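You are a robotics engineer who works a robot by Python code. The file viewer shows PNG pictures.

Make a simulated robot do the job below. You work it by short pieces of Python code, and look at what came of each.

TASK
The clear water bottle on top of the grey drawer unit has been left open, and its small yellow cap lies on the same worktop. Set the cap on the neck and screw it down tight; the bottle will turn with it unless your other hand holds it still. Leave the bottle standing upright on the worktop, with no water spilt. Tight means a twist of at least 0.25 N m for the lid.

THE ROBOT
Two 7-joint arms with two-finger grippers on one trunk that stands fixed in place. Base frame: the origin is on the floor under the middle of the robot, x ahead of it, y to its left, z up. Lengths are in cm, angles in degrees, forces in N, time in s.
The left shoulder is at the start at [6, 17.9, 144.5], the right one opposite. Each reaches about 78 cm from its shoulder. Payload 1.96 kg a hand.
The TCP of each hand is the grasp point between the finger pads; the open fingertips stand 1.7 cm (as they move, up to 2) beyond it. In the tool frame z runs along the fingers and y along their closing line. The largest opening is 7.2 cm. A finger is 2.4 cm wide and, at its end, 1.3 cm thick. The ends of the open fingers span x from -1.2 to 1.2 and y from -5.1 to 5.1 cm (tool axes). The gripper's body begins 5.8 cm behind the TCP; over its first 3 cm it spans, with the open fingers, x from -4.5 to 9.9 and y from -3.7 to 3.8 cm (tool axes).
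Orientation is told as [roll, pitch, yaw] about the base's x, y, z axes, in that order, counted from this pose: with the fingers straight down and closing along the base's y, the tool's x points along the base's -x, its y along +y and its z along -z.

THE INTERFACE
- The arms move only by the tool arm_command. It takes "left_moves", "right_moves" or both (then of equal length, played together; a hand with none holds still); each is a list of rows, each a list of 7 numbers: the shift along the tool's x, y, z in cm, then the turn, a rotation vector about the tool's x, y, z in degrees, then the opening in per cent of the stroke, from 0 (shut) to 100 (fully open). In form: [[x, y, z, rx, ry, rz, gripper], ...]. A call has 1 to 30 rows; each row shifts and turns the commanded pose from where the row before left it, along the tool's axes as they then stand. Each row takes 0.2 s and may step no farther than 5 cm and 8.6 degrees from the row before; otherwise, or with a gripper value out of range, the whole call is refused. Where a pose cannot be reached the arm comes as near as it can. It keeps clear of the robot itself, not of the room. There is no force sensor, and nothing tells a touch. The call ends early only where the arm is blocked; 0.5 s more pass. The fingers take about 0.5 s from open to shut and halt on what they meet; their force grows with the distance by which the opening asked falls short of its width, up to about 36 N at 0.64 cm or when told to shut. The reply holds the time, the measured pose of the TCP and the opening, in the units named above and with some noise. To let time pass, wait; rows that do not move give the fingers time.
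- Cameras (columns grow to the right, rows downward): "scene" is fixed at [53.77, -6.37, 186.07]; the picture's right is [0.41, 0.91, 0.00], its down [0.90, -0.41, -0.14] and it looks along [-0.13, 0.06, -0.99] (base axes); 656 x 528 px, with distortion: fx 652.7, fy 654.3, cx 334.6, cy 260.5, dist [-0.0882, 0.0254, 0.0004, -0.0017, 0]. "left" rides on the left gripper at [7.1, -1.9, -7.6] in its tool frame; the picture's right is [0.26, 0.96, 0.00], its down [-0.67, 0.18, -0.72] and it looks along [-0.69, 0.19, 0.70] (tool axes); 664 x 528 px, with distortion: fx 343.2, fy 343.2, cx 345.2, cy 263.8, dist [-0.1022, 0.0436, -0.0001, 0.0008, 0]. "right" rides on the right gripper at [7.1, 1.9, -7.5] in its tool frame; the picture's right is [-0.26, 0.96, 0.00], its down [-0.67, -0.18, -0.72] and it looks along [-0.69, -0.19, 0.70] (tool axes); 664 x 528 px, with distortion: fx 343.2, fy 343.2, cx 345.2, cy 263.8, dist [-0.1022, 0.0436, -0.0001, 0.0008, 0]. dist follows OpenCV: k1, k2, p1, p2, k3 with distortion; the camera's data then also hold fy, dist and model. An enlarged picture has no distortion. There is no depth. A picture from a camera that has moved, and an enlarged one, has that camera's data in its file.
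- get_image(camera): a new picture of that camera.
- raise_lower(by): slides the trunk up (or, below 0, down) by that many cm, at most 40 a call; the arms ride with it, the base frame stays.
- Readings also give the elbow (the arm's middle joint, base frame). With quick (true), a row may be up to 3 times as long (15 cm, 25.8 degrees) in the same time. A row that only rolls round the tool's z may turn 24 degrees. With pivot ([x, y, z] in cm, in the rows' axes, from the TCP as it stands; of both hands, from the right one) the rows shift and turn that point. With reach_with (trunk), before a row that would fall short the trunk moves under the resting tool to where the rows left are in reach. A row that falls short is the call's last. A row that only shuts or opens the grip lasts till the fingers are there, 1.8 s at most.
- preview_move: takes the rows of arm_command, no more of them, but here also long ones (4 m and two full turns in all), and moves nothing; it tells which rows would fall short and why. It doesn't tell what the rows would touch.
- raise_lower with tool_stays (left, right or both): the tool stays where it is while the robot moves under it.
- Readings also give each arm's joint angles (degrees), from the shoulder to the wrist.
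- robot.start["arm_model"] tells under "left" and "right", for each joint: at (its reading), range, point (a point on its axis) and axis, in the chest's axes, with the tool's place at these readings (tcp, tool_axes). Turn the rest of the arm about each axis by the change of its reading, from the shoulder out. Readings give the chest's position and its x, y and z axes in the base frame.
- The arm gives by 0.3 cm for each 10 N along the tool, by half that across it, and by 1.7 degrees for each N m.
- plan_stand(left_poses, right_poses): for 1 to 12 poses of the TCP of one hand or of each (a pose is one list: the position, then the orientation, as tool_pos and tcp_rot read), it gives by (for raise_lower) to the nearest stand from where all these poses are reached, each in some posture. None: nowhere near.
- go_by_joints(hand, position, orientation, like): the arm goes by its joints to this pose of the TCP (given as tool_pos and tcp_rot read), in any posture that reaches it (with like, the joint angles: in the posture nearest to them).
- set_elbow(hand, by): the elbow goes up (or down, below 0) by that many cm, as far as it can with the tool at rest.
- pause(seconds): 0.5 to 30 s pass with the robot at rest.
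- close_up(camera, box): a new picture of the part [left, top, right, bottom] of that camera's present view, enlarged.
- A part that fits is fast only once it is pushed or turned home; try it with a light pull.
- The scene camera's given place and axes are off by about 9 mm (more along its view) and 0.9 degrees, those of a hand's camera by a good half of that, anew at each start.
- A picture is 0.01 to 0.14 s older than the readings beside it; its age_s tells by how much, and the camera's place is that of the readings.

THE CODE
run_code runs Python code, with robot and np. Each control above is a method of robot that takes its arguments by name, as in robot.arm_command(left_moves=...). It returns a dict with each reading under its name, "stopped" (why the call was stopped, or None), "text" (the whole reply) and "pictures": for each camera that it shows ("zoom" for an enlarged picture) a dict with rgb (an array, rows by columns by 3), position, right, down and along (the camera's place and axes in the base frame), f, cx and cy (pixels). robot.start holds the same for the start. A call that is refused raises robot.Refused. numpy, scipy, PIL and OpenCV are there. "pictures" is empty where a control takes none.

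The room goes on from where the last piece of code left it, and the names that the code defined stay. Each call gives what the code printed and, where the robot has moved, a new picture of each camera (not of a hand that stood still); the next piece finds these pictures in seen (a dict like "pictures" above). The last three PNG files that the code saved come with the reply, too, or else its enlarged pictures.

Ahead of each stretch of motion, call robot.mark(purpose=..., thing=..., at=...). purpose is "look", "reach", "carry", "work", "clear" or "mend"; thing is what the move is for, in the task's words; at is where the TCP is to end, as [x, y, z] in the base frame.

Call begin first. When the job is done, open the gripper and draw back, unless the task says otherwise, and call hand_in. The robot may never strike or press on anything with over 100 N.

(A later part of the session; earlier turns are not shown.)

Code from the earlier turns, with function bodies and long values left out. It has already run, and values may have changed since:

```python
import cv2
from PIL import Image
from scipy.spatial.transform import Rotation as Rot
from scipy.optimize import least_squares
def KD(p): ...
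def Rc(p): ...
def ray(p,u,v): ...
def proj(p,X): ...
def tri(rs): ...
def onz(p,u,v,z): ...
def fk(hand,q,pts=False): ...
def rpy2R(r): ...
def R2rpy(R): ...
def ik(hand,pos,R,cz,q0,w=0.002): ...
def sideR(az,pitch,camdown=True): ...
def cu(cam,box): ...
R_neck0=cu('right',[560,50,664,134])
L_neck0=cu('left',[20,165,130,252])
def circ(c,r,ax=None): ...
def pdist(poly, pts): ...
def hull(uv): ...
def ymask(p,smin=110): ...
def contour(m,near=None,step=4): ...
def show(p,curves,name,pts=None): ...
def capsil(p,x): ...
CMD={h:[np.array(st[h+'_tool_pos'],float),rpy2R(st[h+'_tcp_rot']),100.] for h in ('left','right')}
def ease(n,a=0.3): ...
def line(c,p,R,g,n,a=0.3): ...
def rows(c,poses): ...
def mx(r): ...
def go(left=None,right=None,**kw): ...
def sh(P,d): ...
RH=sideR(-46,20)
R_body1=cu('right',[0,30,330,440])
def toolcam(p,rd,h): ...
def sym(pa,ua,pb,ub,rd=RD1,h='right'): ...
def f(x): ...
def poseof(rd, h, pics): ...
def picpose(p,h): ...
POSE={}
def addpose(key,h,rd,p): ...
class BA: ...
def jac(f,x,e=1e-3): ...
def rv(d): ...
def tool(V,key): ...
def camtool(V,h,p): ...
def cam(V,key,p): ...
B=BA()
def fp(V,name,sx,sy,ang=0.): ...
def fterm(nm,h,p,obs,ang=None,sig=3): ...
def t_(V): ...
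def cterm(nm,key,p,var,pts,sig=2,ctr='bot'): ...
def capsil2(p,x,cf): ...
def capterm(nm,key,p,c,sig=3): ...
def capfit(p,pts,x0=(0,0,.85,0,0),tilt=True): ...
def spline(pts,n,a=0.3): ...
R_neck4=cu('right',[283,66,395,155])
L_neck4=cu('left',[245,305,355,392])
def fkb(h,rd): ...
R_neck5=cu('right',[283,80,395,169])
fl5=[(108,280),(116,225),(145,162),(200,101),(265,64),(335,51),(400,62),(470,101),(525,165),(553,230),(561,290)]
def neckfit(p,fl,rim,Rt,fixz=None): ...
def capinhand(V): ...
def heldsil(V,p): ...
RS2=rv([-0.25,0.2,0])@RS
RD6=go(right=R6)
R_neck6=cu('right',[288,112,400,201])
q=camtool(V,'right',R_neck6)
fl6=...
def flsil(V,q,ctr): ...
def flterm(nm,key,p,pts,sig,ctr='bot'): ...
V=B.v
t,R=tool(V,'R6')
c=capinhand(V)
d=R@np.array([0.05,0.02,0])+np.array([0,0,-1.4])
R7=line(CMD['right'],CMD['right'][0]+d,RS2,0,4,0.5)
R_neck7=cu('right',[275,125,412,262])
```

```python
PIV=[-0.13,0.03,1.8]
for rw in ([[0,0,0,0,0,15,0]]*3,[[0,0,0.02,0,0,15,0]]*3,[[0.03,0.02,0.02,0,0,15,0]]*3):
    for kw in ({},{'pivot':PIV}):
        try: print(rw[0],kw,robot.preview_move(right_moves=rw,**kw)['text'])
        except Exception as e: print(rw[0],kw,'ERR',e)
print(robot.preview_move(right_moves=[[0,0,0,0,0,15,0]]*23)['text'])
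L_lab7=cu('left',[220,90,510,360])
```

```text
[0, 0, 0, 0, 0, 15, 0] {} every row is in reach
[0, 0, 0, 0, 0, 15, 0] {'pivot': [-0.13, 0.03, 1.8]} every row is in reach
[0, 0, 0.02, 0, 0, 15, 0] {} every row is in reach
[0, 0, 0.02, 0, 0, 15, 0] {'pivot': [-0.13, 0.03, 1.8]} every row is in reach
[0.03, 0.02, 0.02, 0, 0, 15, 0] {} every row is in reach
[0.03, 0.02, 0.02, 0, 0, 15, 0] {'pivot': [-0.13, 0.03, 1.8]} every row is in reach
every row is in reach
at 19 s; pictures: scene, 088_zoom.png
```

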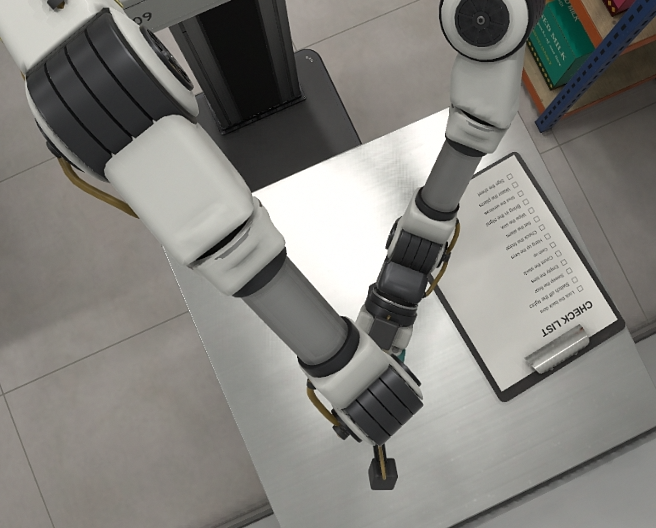

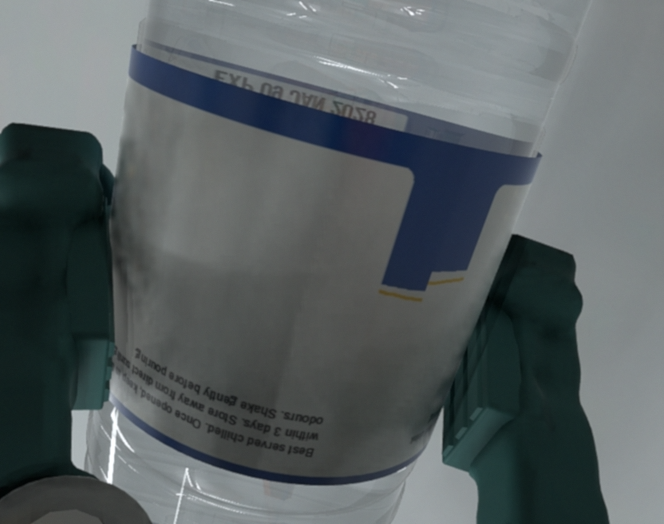

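```python
def screw(c,ang,feed,n,g=0,piv=(-0.13,0.03,0),a=0.25):
    p0,R_0,_=c;piv=np.array(piv,float);ctr=p0+R_0@piv;out=[]
    for s in ease(n,a):
        Rn=R_0@rv([0,0,ang*s]);out.append([ctr+R_0[:,2]*feed*s-Rn@piv,Rn,g])
    return out
robot.mark(purpose='work',thing='yellow cap: screw it down clockwise',at=[58.2,-5.15,109.8])
R8=screw(CMD['right'],180,0.1,13)
print(mx(rows(CMD['right'],R8)))
try: RD8=go(right=R8)
except robot.Refused as e:
    print('refused',e)
    RD8=go(right=screw(CMD['right'],180,0.1,25,a=0.15))
R_neck8=cu('right',[275,125,412,262]);L_lab8=cu('left',[220,90,510,360])
print(picpose(R_neck8,'right')[0])
```

```text
(13, np.float64(0.04), np.float64(16.86))
t: 21.9
left_tool_pos: [57.82, -4.49, 96.72]
left_tcp_rot: [-0.2, -69.9, -45.7]
left_grip_width: 6.25
left_joint angles: [12.8, 113.8, 43.0, 53.9, -78.9, -31.1, -3.2]
left_elbow: [29.76, 21.03, 127.35]
right_tool_pos: [58.3, -5.04, 109.91]
right_tcp_rot: [0.0, 0.1, -0.6]
right_grip_width: 3.19
right_joint angles: [-24.3, 74.7, -21.1, 54.9, 25.2, 54.4, 3.8]
right_elbow: [31.37, -7.91, 144.3]
right joints allow a turn about the tool's z of: [170.0, -200.0]
trunk travel left (down, up): [-95.0, 4.0]
chest position: [0.33, 0.01, 140.55]
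chest axes: [[1.0, 0.0, -0.0018], [0.0, 1.0, -0.0002], [0.0018, 0.0002, 1.0]]
stopped None
left meas-cmd [-0.025  0.174  0.205] [0.024 0.119 0.112]
right meas-cmd [-0.157  0.087  0.556] [ 0.148 -0.301 -0.6  ]
[ 58.298  -5.053 110.083]
at 22 s; pictures: scene, right, 091_zoom.png, 092_zoom.png
```

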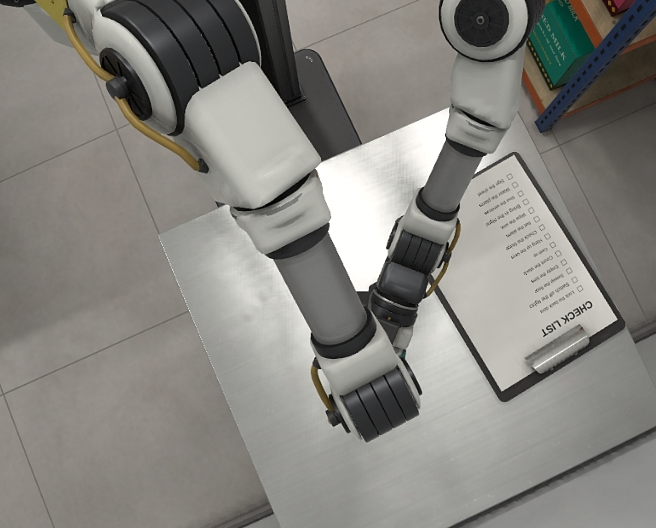

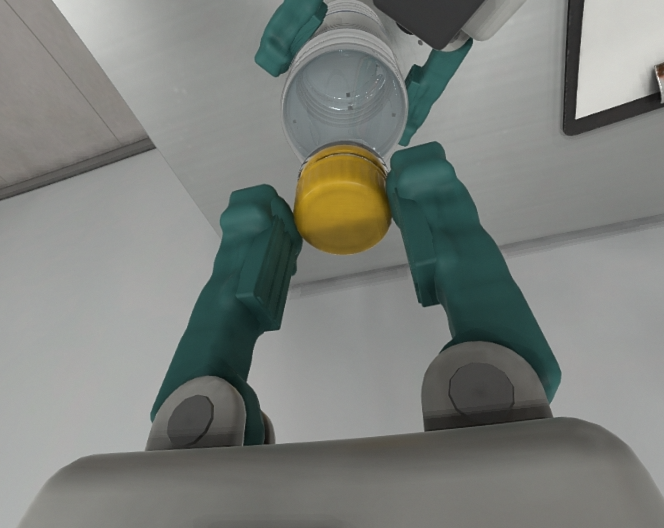

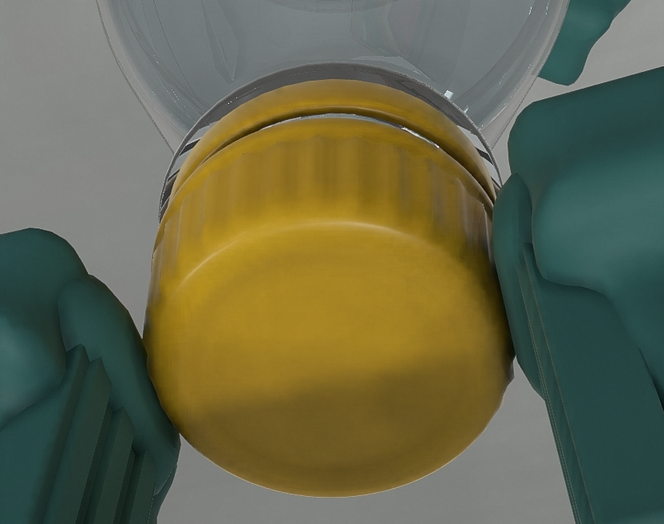

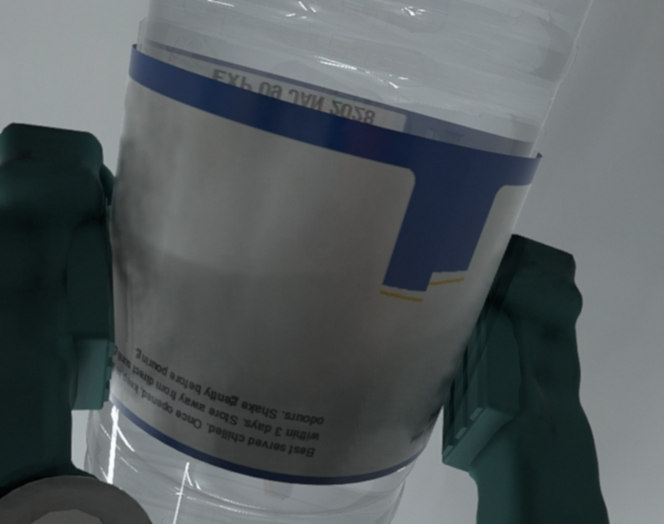

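```python
R9=screw(CMD['right'],160,0.04,12,piv=(-0.11,0.03,0))
print(robot.preview_move(right_moves=rows(CMD['right'],R9))['text'])
RD9=go(right=R9)
R_neck9=cu('right',[275,125,412,262]);L_lab9=cu('left',[220,90,510,360])
print(picpose(R_neck9,'right')[0])
```

```text
every row is in reach
t: 25.0
left_tool_pos: [57.59, -4.52, 96.68]
left_tcp_rot: [0.1, -69.9, -46.6]
left_grip_width: 6.25
left_joint angles: [13.7, 114.2, 43.9, 54.4, -80.9, -30.6, -3.3]
left_elbow: [29.39, 21.0, 127.58]
right_tool_pos: [58.47, -5.2, 109.75]
right_tcp_rot: [0.6, -0.1, -160.0]
right_grip_width: 3.19
right_joint angles: [-26.9, 76.2, -26.7, 54.4, 31.4, 55.1, 160.9]
right_elbow: [30.54, -6.9, 144.22]
right joints allow a turn about the tool's z of: [10.0, -360.0]
trunk travel left (down, up): [-95.0, 4.0]
chest position: [0.31, -0.0, 140.6]
chest axes: [[1.0, 0.0, -0.0017], [0.0, 1.0, -0.0002], [0.0017, 0.0002, 1.0]]
stopped None
left meas-cmd [-0.255  0.144  0.165] [ 0.096  0.044 -0.506]
right meas-cmd [-0.19  -0.168  0.438] [-0.448 -0.511  0.003]
[ 58.349  -5.251 109.897]
at 25 s; pictures: scene, right, 096_zoom.png, 097_zoom.png
```

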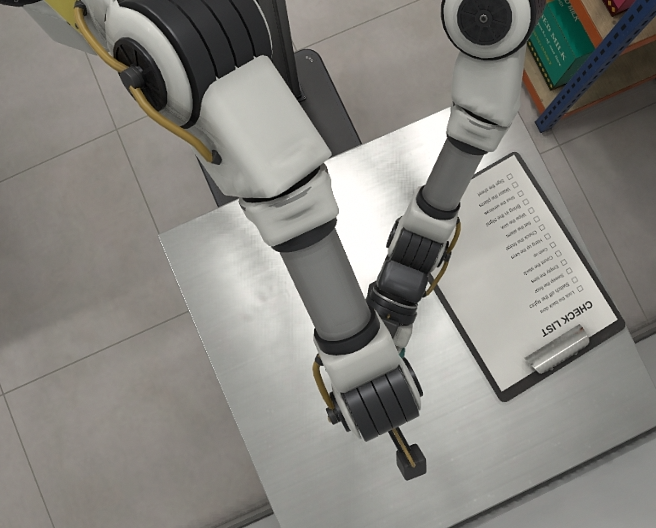

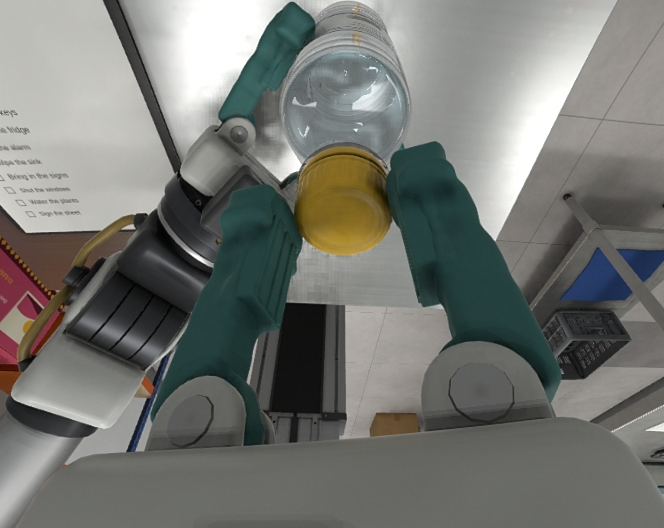

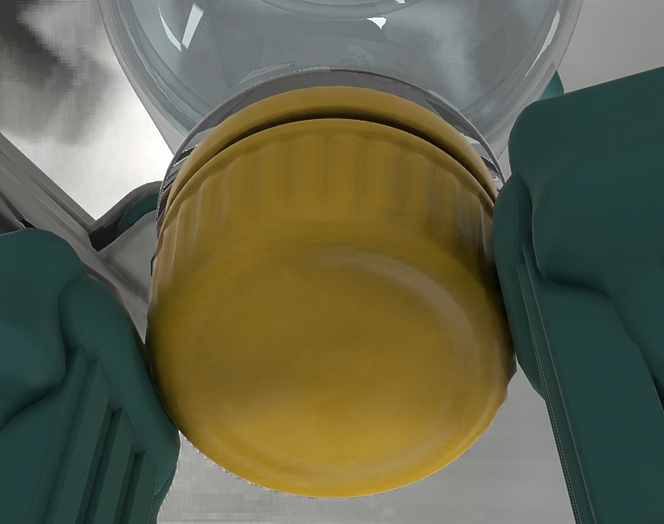

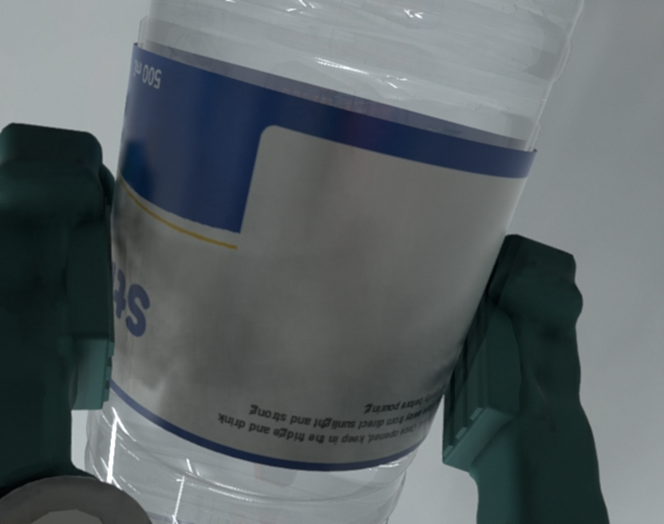

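```python
robot.mark(purpose='work',thing='yellow cap: final tightening with the bottle held firmly',at=[58.4,-5.2,109.8])
Lc=[[CMD['left'][0],CMD['left'][1],76]]*7
R10=[list(CMD['right'])]*3+screw(CMD['right'],9,0,4,piv=(-0.11,0.03,0),a=0.4)
print(robot.preview_move(left_moves=rows(CMD['left'],Lc),right_moves=rows(CMD['right'],R10))['text'])
RD10=go(Lc,R10)
R_neck10=cu('right',[275,125,412,262]);L_lab10=cu('left',[220,90,510,360])
for nm,pr,pl in(('8',R_neck8,L_lab8),('9',R_neck9,L_lab9),('10',R_neck10,L_lab10)):
    print(nm,picpose(pr,'right')[0],R2rpy(picpose(pr,'right')[1]),picpose(pl,'left')[0],np.degrees(Rot.from_matrix(picpose(pl,'left')[1]@RH.T).as_rotvec()))
```

```text
every row is in reach
t: 27.0
left_tool_pos: [57.69, -4.52, 96.68]
left_tcp_rot: [-0.4, -69.9, -47.2]
left_grip_width: 6.06
left_joint angles: [12.6, 114.3, 42.6, 52.5, -83.4, -31.5, 0.6]
left_elbow: [29.53, 20.48, 127.63]
right_tool_pos: [58.53, -5.03, 109.89]
right_tcp_rot: [0.2, -0.1, -168.2]
right_grip_width: 3.1
right_joint angles: [-26.1, 76.4, -25.2, 53.8, 30.0, 55.0, 169.6]
right_elbow: [31.11, -7.39, 144.06]
left joints allow a turn about the tool's z of: [200.0, -10.0]
right joints allow a turn about the tool's z of: [0.0, -360.0]
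trunk travel left (down, up): [-95.0, 4.0]
chest position: [0.31, -0.03, 140.83]
chest axes: [[1.0, 0.0, -0.0021], [0.0, 1.0, -0.0003], [0.0021, 0.0003, 1.0]]
stopped None
left meas-cmd [-0.155  0.144  0.165] [-0.022  0.168 -1.576]
right meas-cmd [-0.139  0.017  0.578] [-0.063 -0.34   0.801]
8 [ 58.298  -5.053 110.083] [-0.078  0.406 -0.838] [57.857 -4.64  96.627] [ 0.195  0.332 -0.015]
9 [ 58.349  -5.251 109.897] [   0.696    0.088 -160.111] [57.647 -4.653 96.655] [ 0.205  0.194 -0.529]
10 [ 58.516  -5.111 110.055] [   0.323    0.119 -168.272] [57.532 -4.474 96.725] [ 0.013  0.336 -1.579]
at 27 s; pictures: scene, right, 101_zoom.png, 102_zoom.png
```

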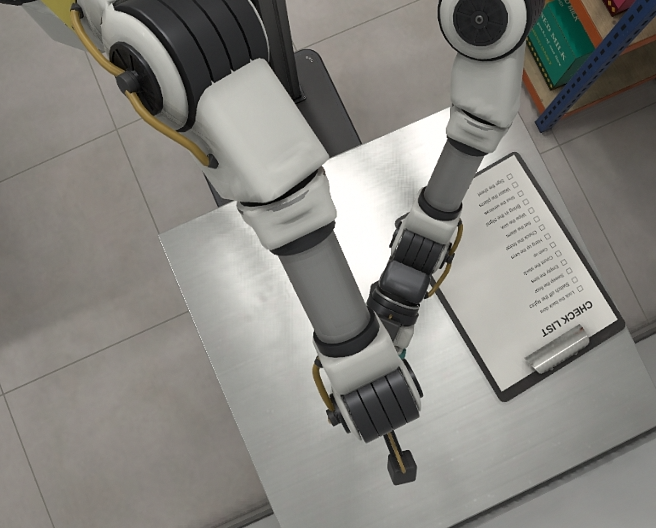

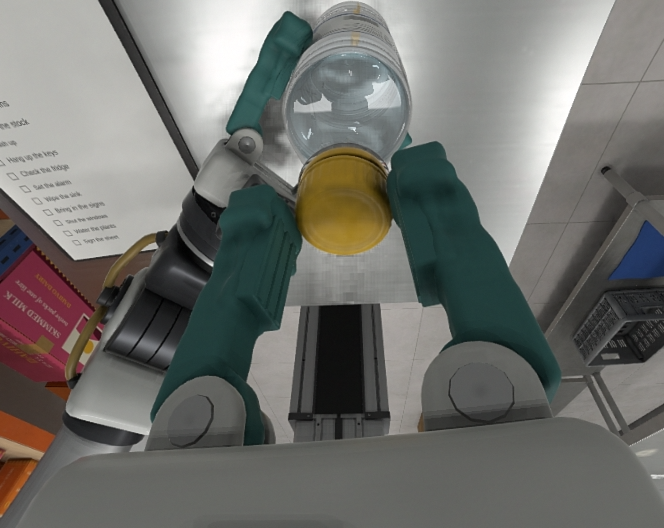

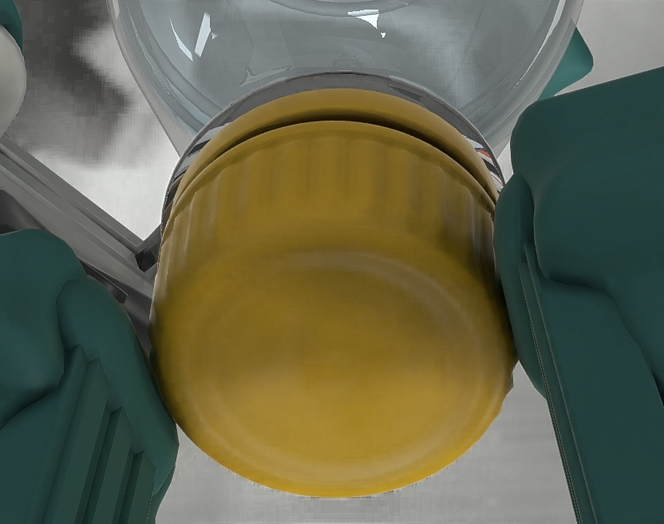

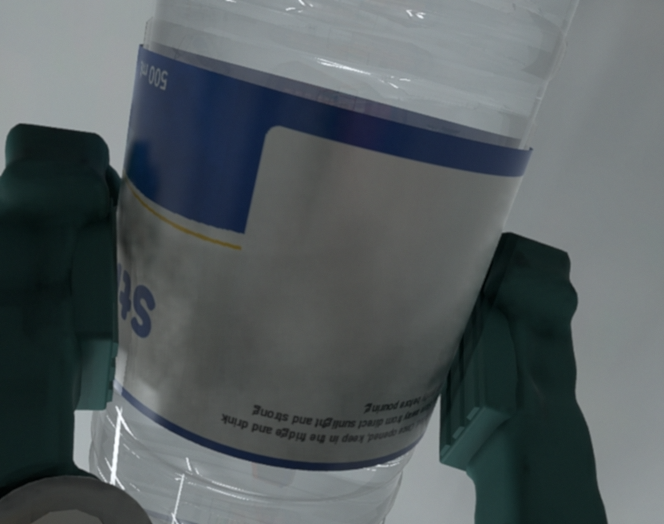

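```python
pR,RR,_=CMD['right'];pL,RL,_=CMD['left']
W=[pR,pR+[-0.2,0,3.2],pR+[-2.5,-2.5,7],pR+[-10,-13,12]]
Rr=[[pR,RR,65]]+[[p,RR,min(100,65+5*max(0,i-2))] for i,p in enumerate(spline(W,14,0.35))]
Ll=[[pL,RL,76],[pL,RL,76],[pL,RL,88],[pL,RL,100],[pL,RL,100],[pL,RL,100]]+line([pL,RL,100],pL-17*RH[:,2],RL,100,9,0.4)
print(mx(rows(CMD['left'],Ll)),mx(rows(CMD['right'],Rr)))
pv=robot.preview_move(left_moves=rows(CMD['left'],Ll),right_moves=rows(CMD['right'],Rr))['text'];print(pv)
if 'every row' in pv:
    robot.mark(purpose='clear',thing='yellow cap and water bottle',at=[float(v) for v in Rr[-1][0].round(1)])
    RD11=go(Ll,Rr)
```

```text
(15, np.float64(2.65), np.float64(0.0)) (15, np.float64(2.29), np.float64(0.0))
every row is in reach
t: 30.7
left_tool_pos: [46.69, 6.93, 102.5]
left_tcp_rot: [-0.1, -69.8, -46.0]
left_grip_width: 7.2
left_joint angles: [45.8, 96.8, 33.1, 100.8, -75.0, -38.4, -25.5]
left_elbow: [25.94, 35.6, 135.12]
right_tool_pos: [48.22, -17.83, 121.46]
right_tcp_rot: [0.3, 0.2, -169.7]
right_grip_width: 7.15
right_joint angles: [-20.9, 37.4, -25.5, 103.1, 21.9, 44.1, 153.9]
right_elbow: [24.26, -12.56, 160.73]
left joints allow a turn about the tool's z of: [210.0, -200.0]
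right joints allow a turn about the tool's z of: [30.0, -360.0]
trunk travel left (down, up): [-95.4, 3.6]
chest position: [0.3, -0.01, 140.85]
chest axes: [[1.0, 0.0, -0.0021], [0.0, 1.0, -0.0005], [0.0021, 0.0005, 1.0]]
stopped None
left meas-cmd [-0.058  0.102  0.171] [ 0.12   0.164 -0.094]
right meas-cmd [-0.449  0.217  0.148] [-0.11  -0.653 -0.699]
at 31 s; pictures: scene, right, left
```

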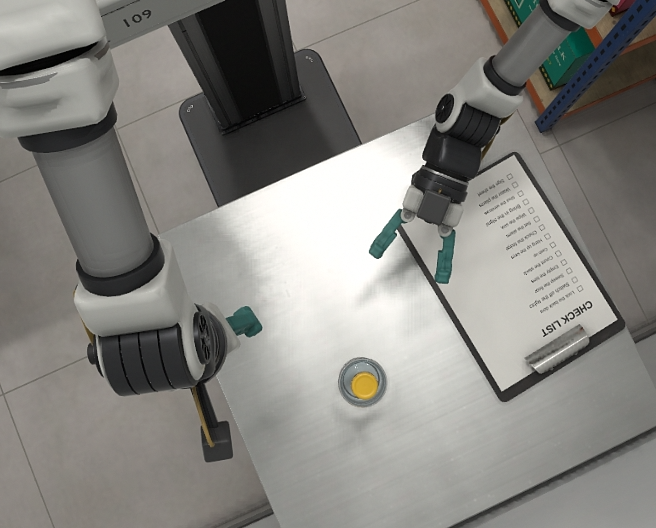

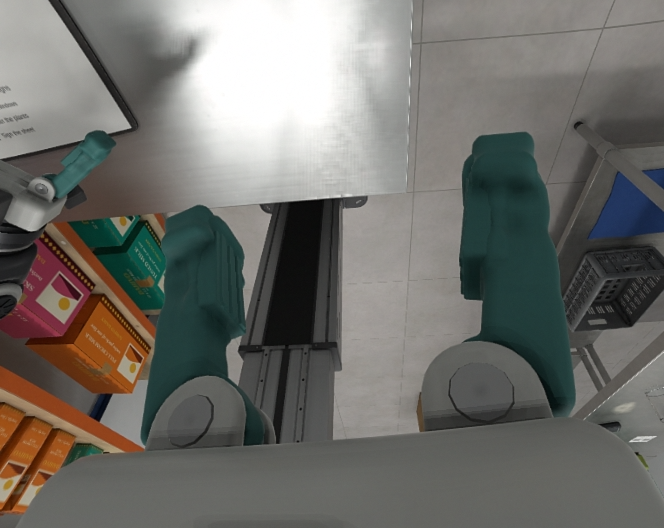

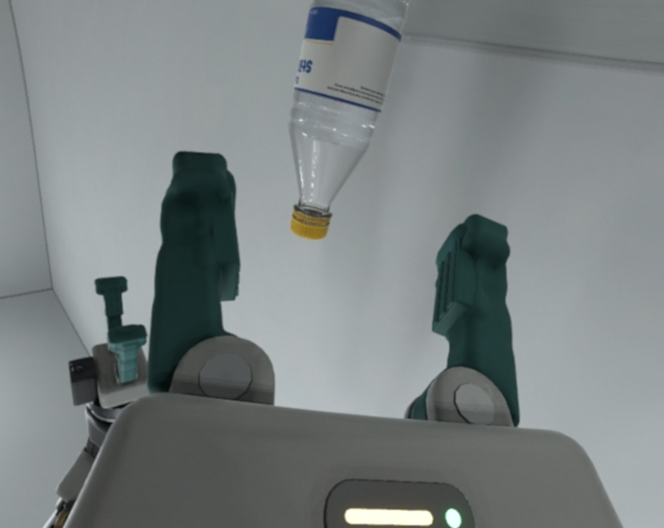

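```python
a=cu('left',[256,175,366,262]);b=cu('scene',[300,295,420,415]);c=cu('left',[220,0,480,250])
```

```text
at 31 s; pictures: 107_zoom.png, 108_zoom.png, 109_zoom.png
```

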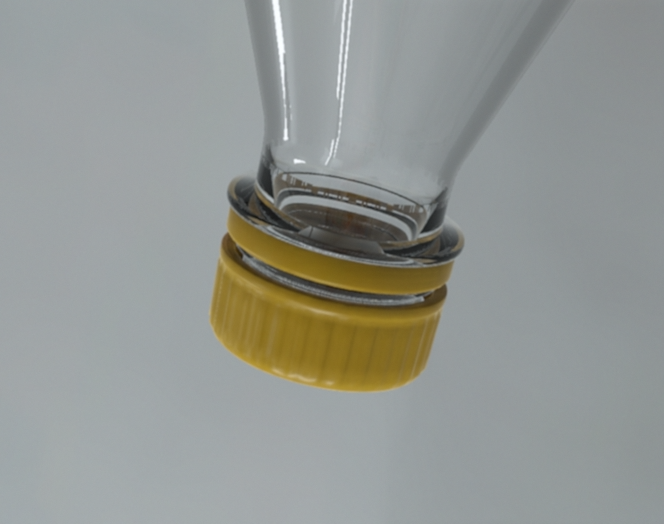

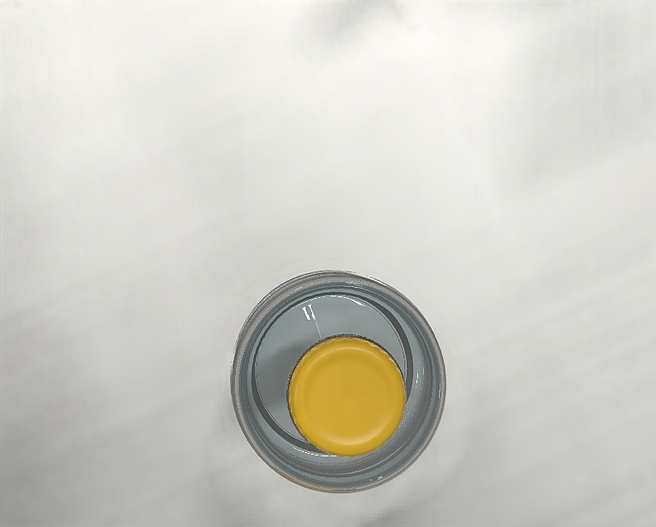

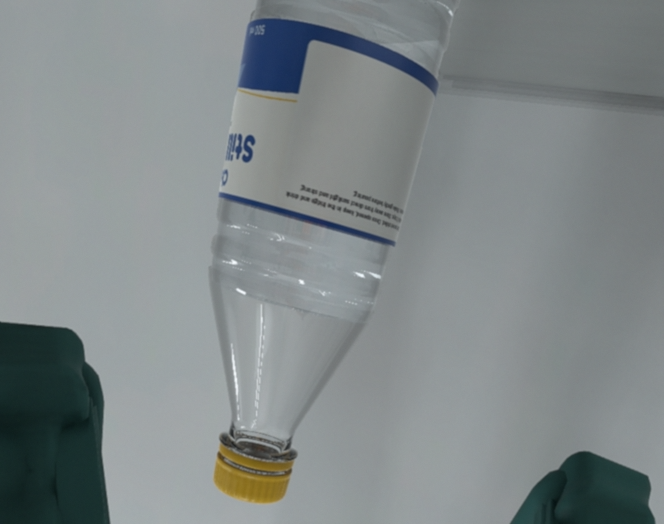

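```python
addpose('L11','left',RD11,a);V=dict(B.v);V['pL11']=np.zeros(6);q=cam(V,'L11',a)
cp=[(221,250),(215,280),(210,310),(214,335),(240,357),(280,377),(330,389),(375,391),(410,383),(427,360),(437,330),(446,295)]
be=[(232,270),(270,290),(330,306),(390,311),(430,304)]
fl=[(228,190),(240,176),(464,240),(455,222),(420,265),(360,258),(290,235),(245,210)]
def mod(x):
    r,h,cf=V['cap'][3],V['cap'][4],V['cf'][0];M=rv([x[4],x[5],0])
    P=np.r_[circ([0,0,0],r-1.5*cf),circ([0,0,-.35*cf],r-.45*cf),circ([0,0,-1.5*cf],r),circ([0,0,-x[6]],r)]@M.T+[x[0],x[1],x[2]]
    return hull(proj(q,P)),proj(q,P[-180:]),proj(q,circ([x[0],x[1],x[3]],V['fl'][1]))
def f(x):
    s_,b_,f_=mod(x);return np.r_[pdist(s_,cp),pdist(b_,be),pdist(f_,fl),x[4:6]*.3]
s=least_squares(f,[58.6,-5.4,108.7,106.65,0,0,1.3],jac=lambda x:jac(f,x),loss='soft_l1');print(s.x,np.std(s.fun),'top over rim',s.x[2]-s.x[3]-(V['rim'][0]-V['fl'][0]))
show(a,list(mod(s.x)),'o1.png')
```

```text
[ 58.264  -5.178 108.504 106.578  -0.417   2.55    1.194] 1.6035062452372326 top over rim 0.3435651932230144
at 31 s; pictures: o1.png
```

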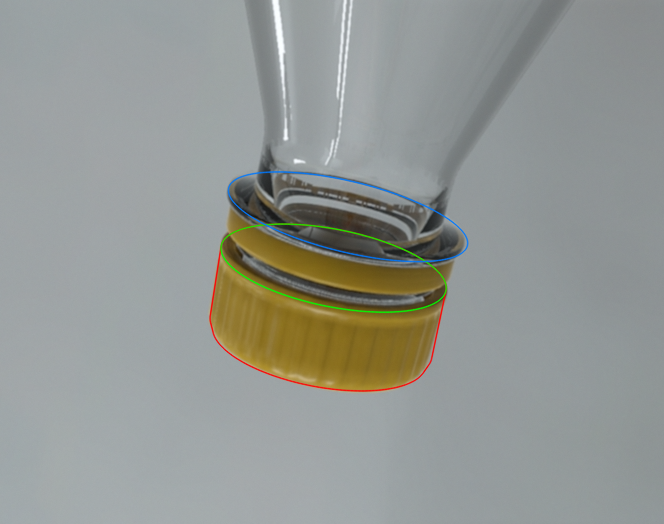

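Request:
hand_in()

```text
Handed in.
```

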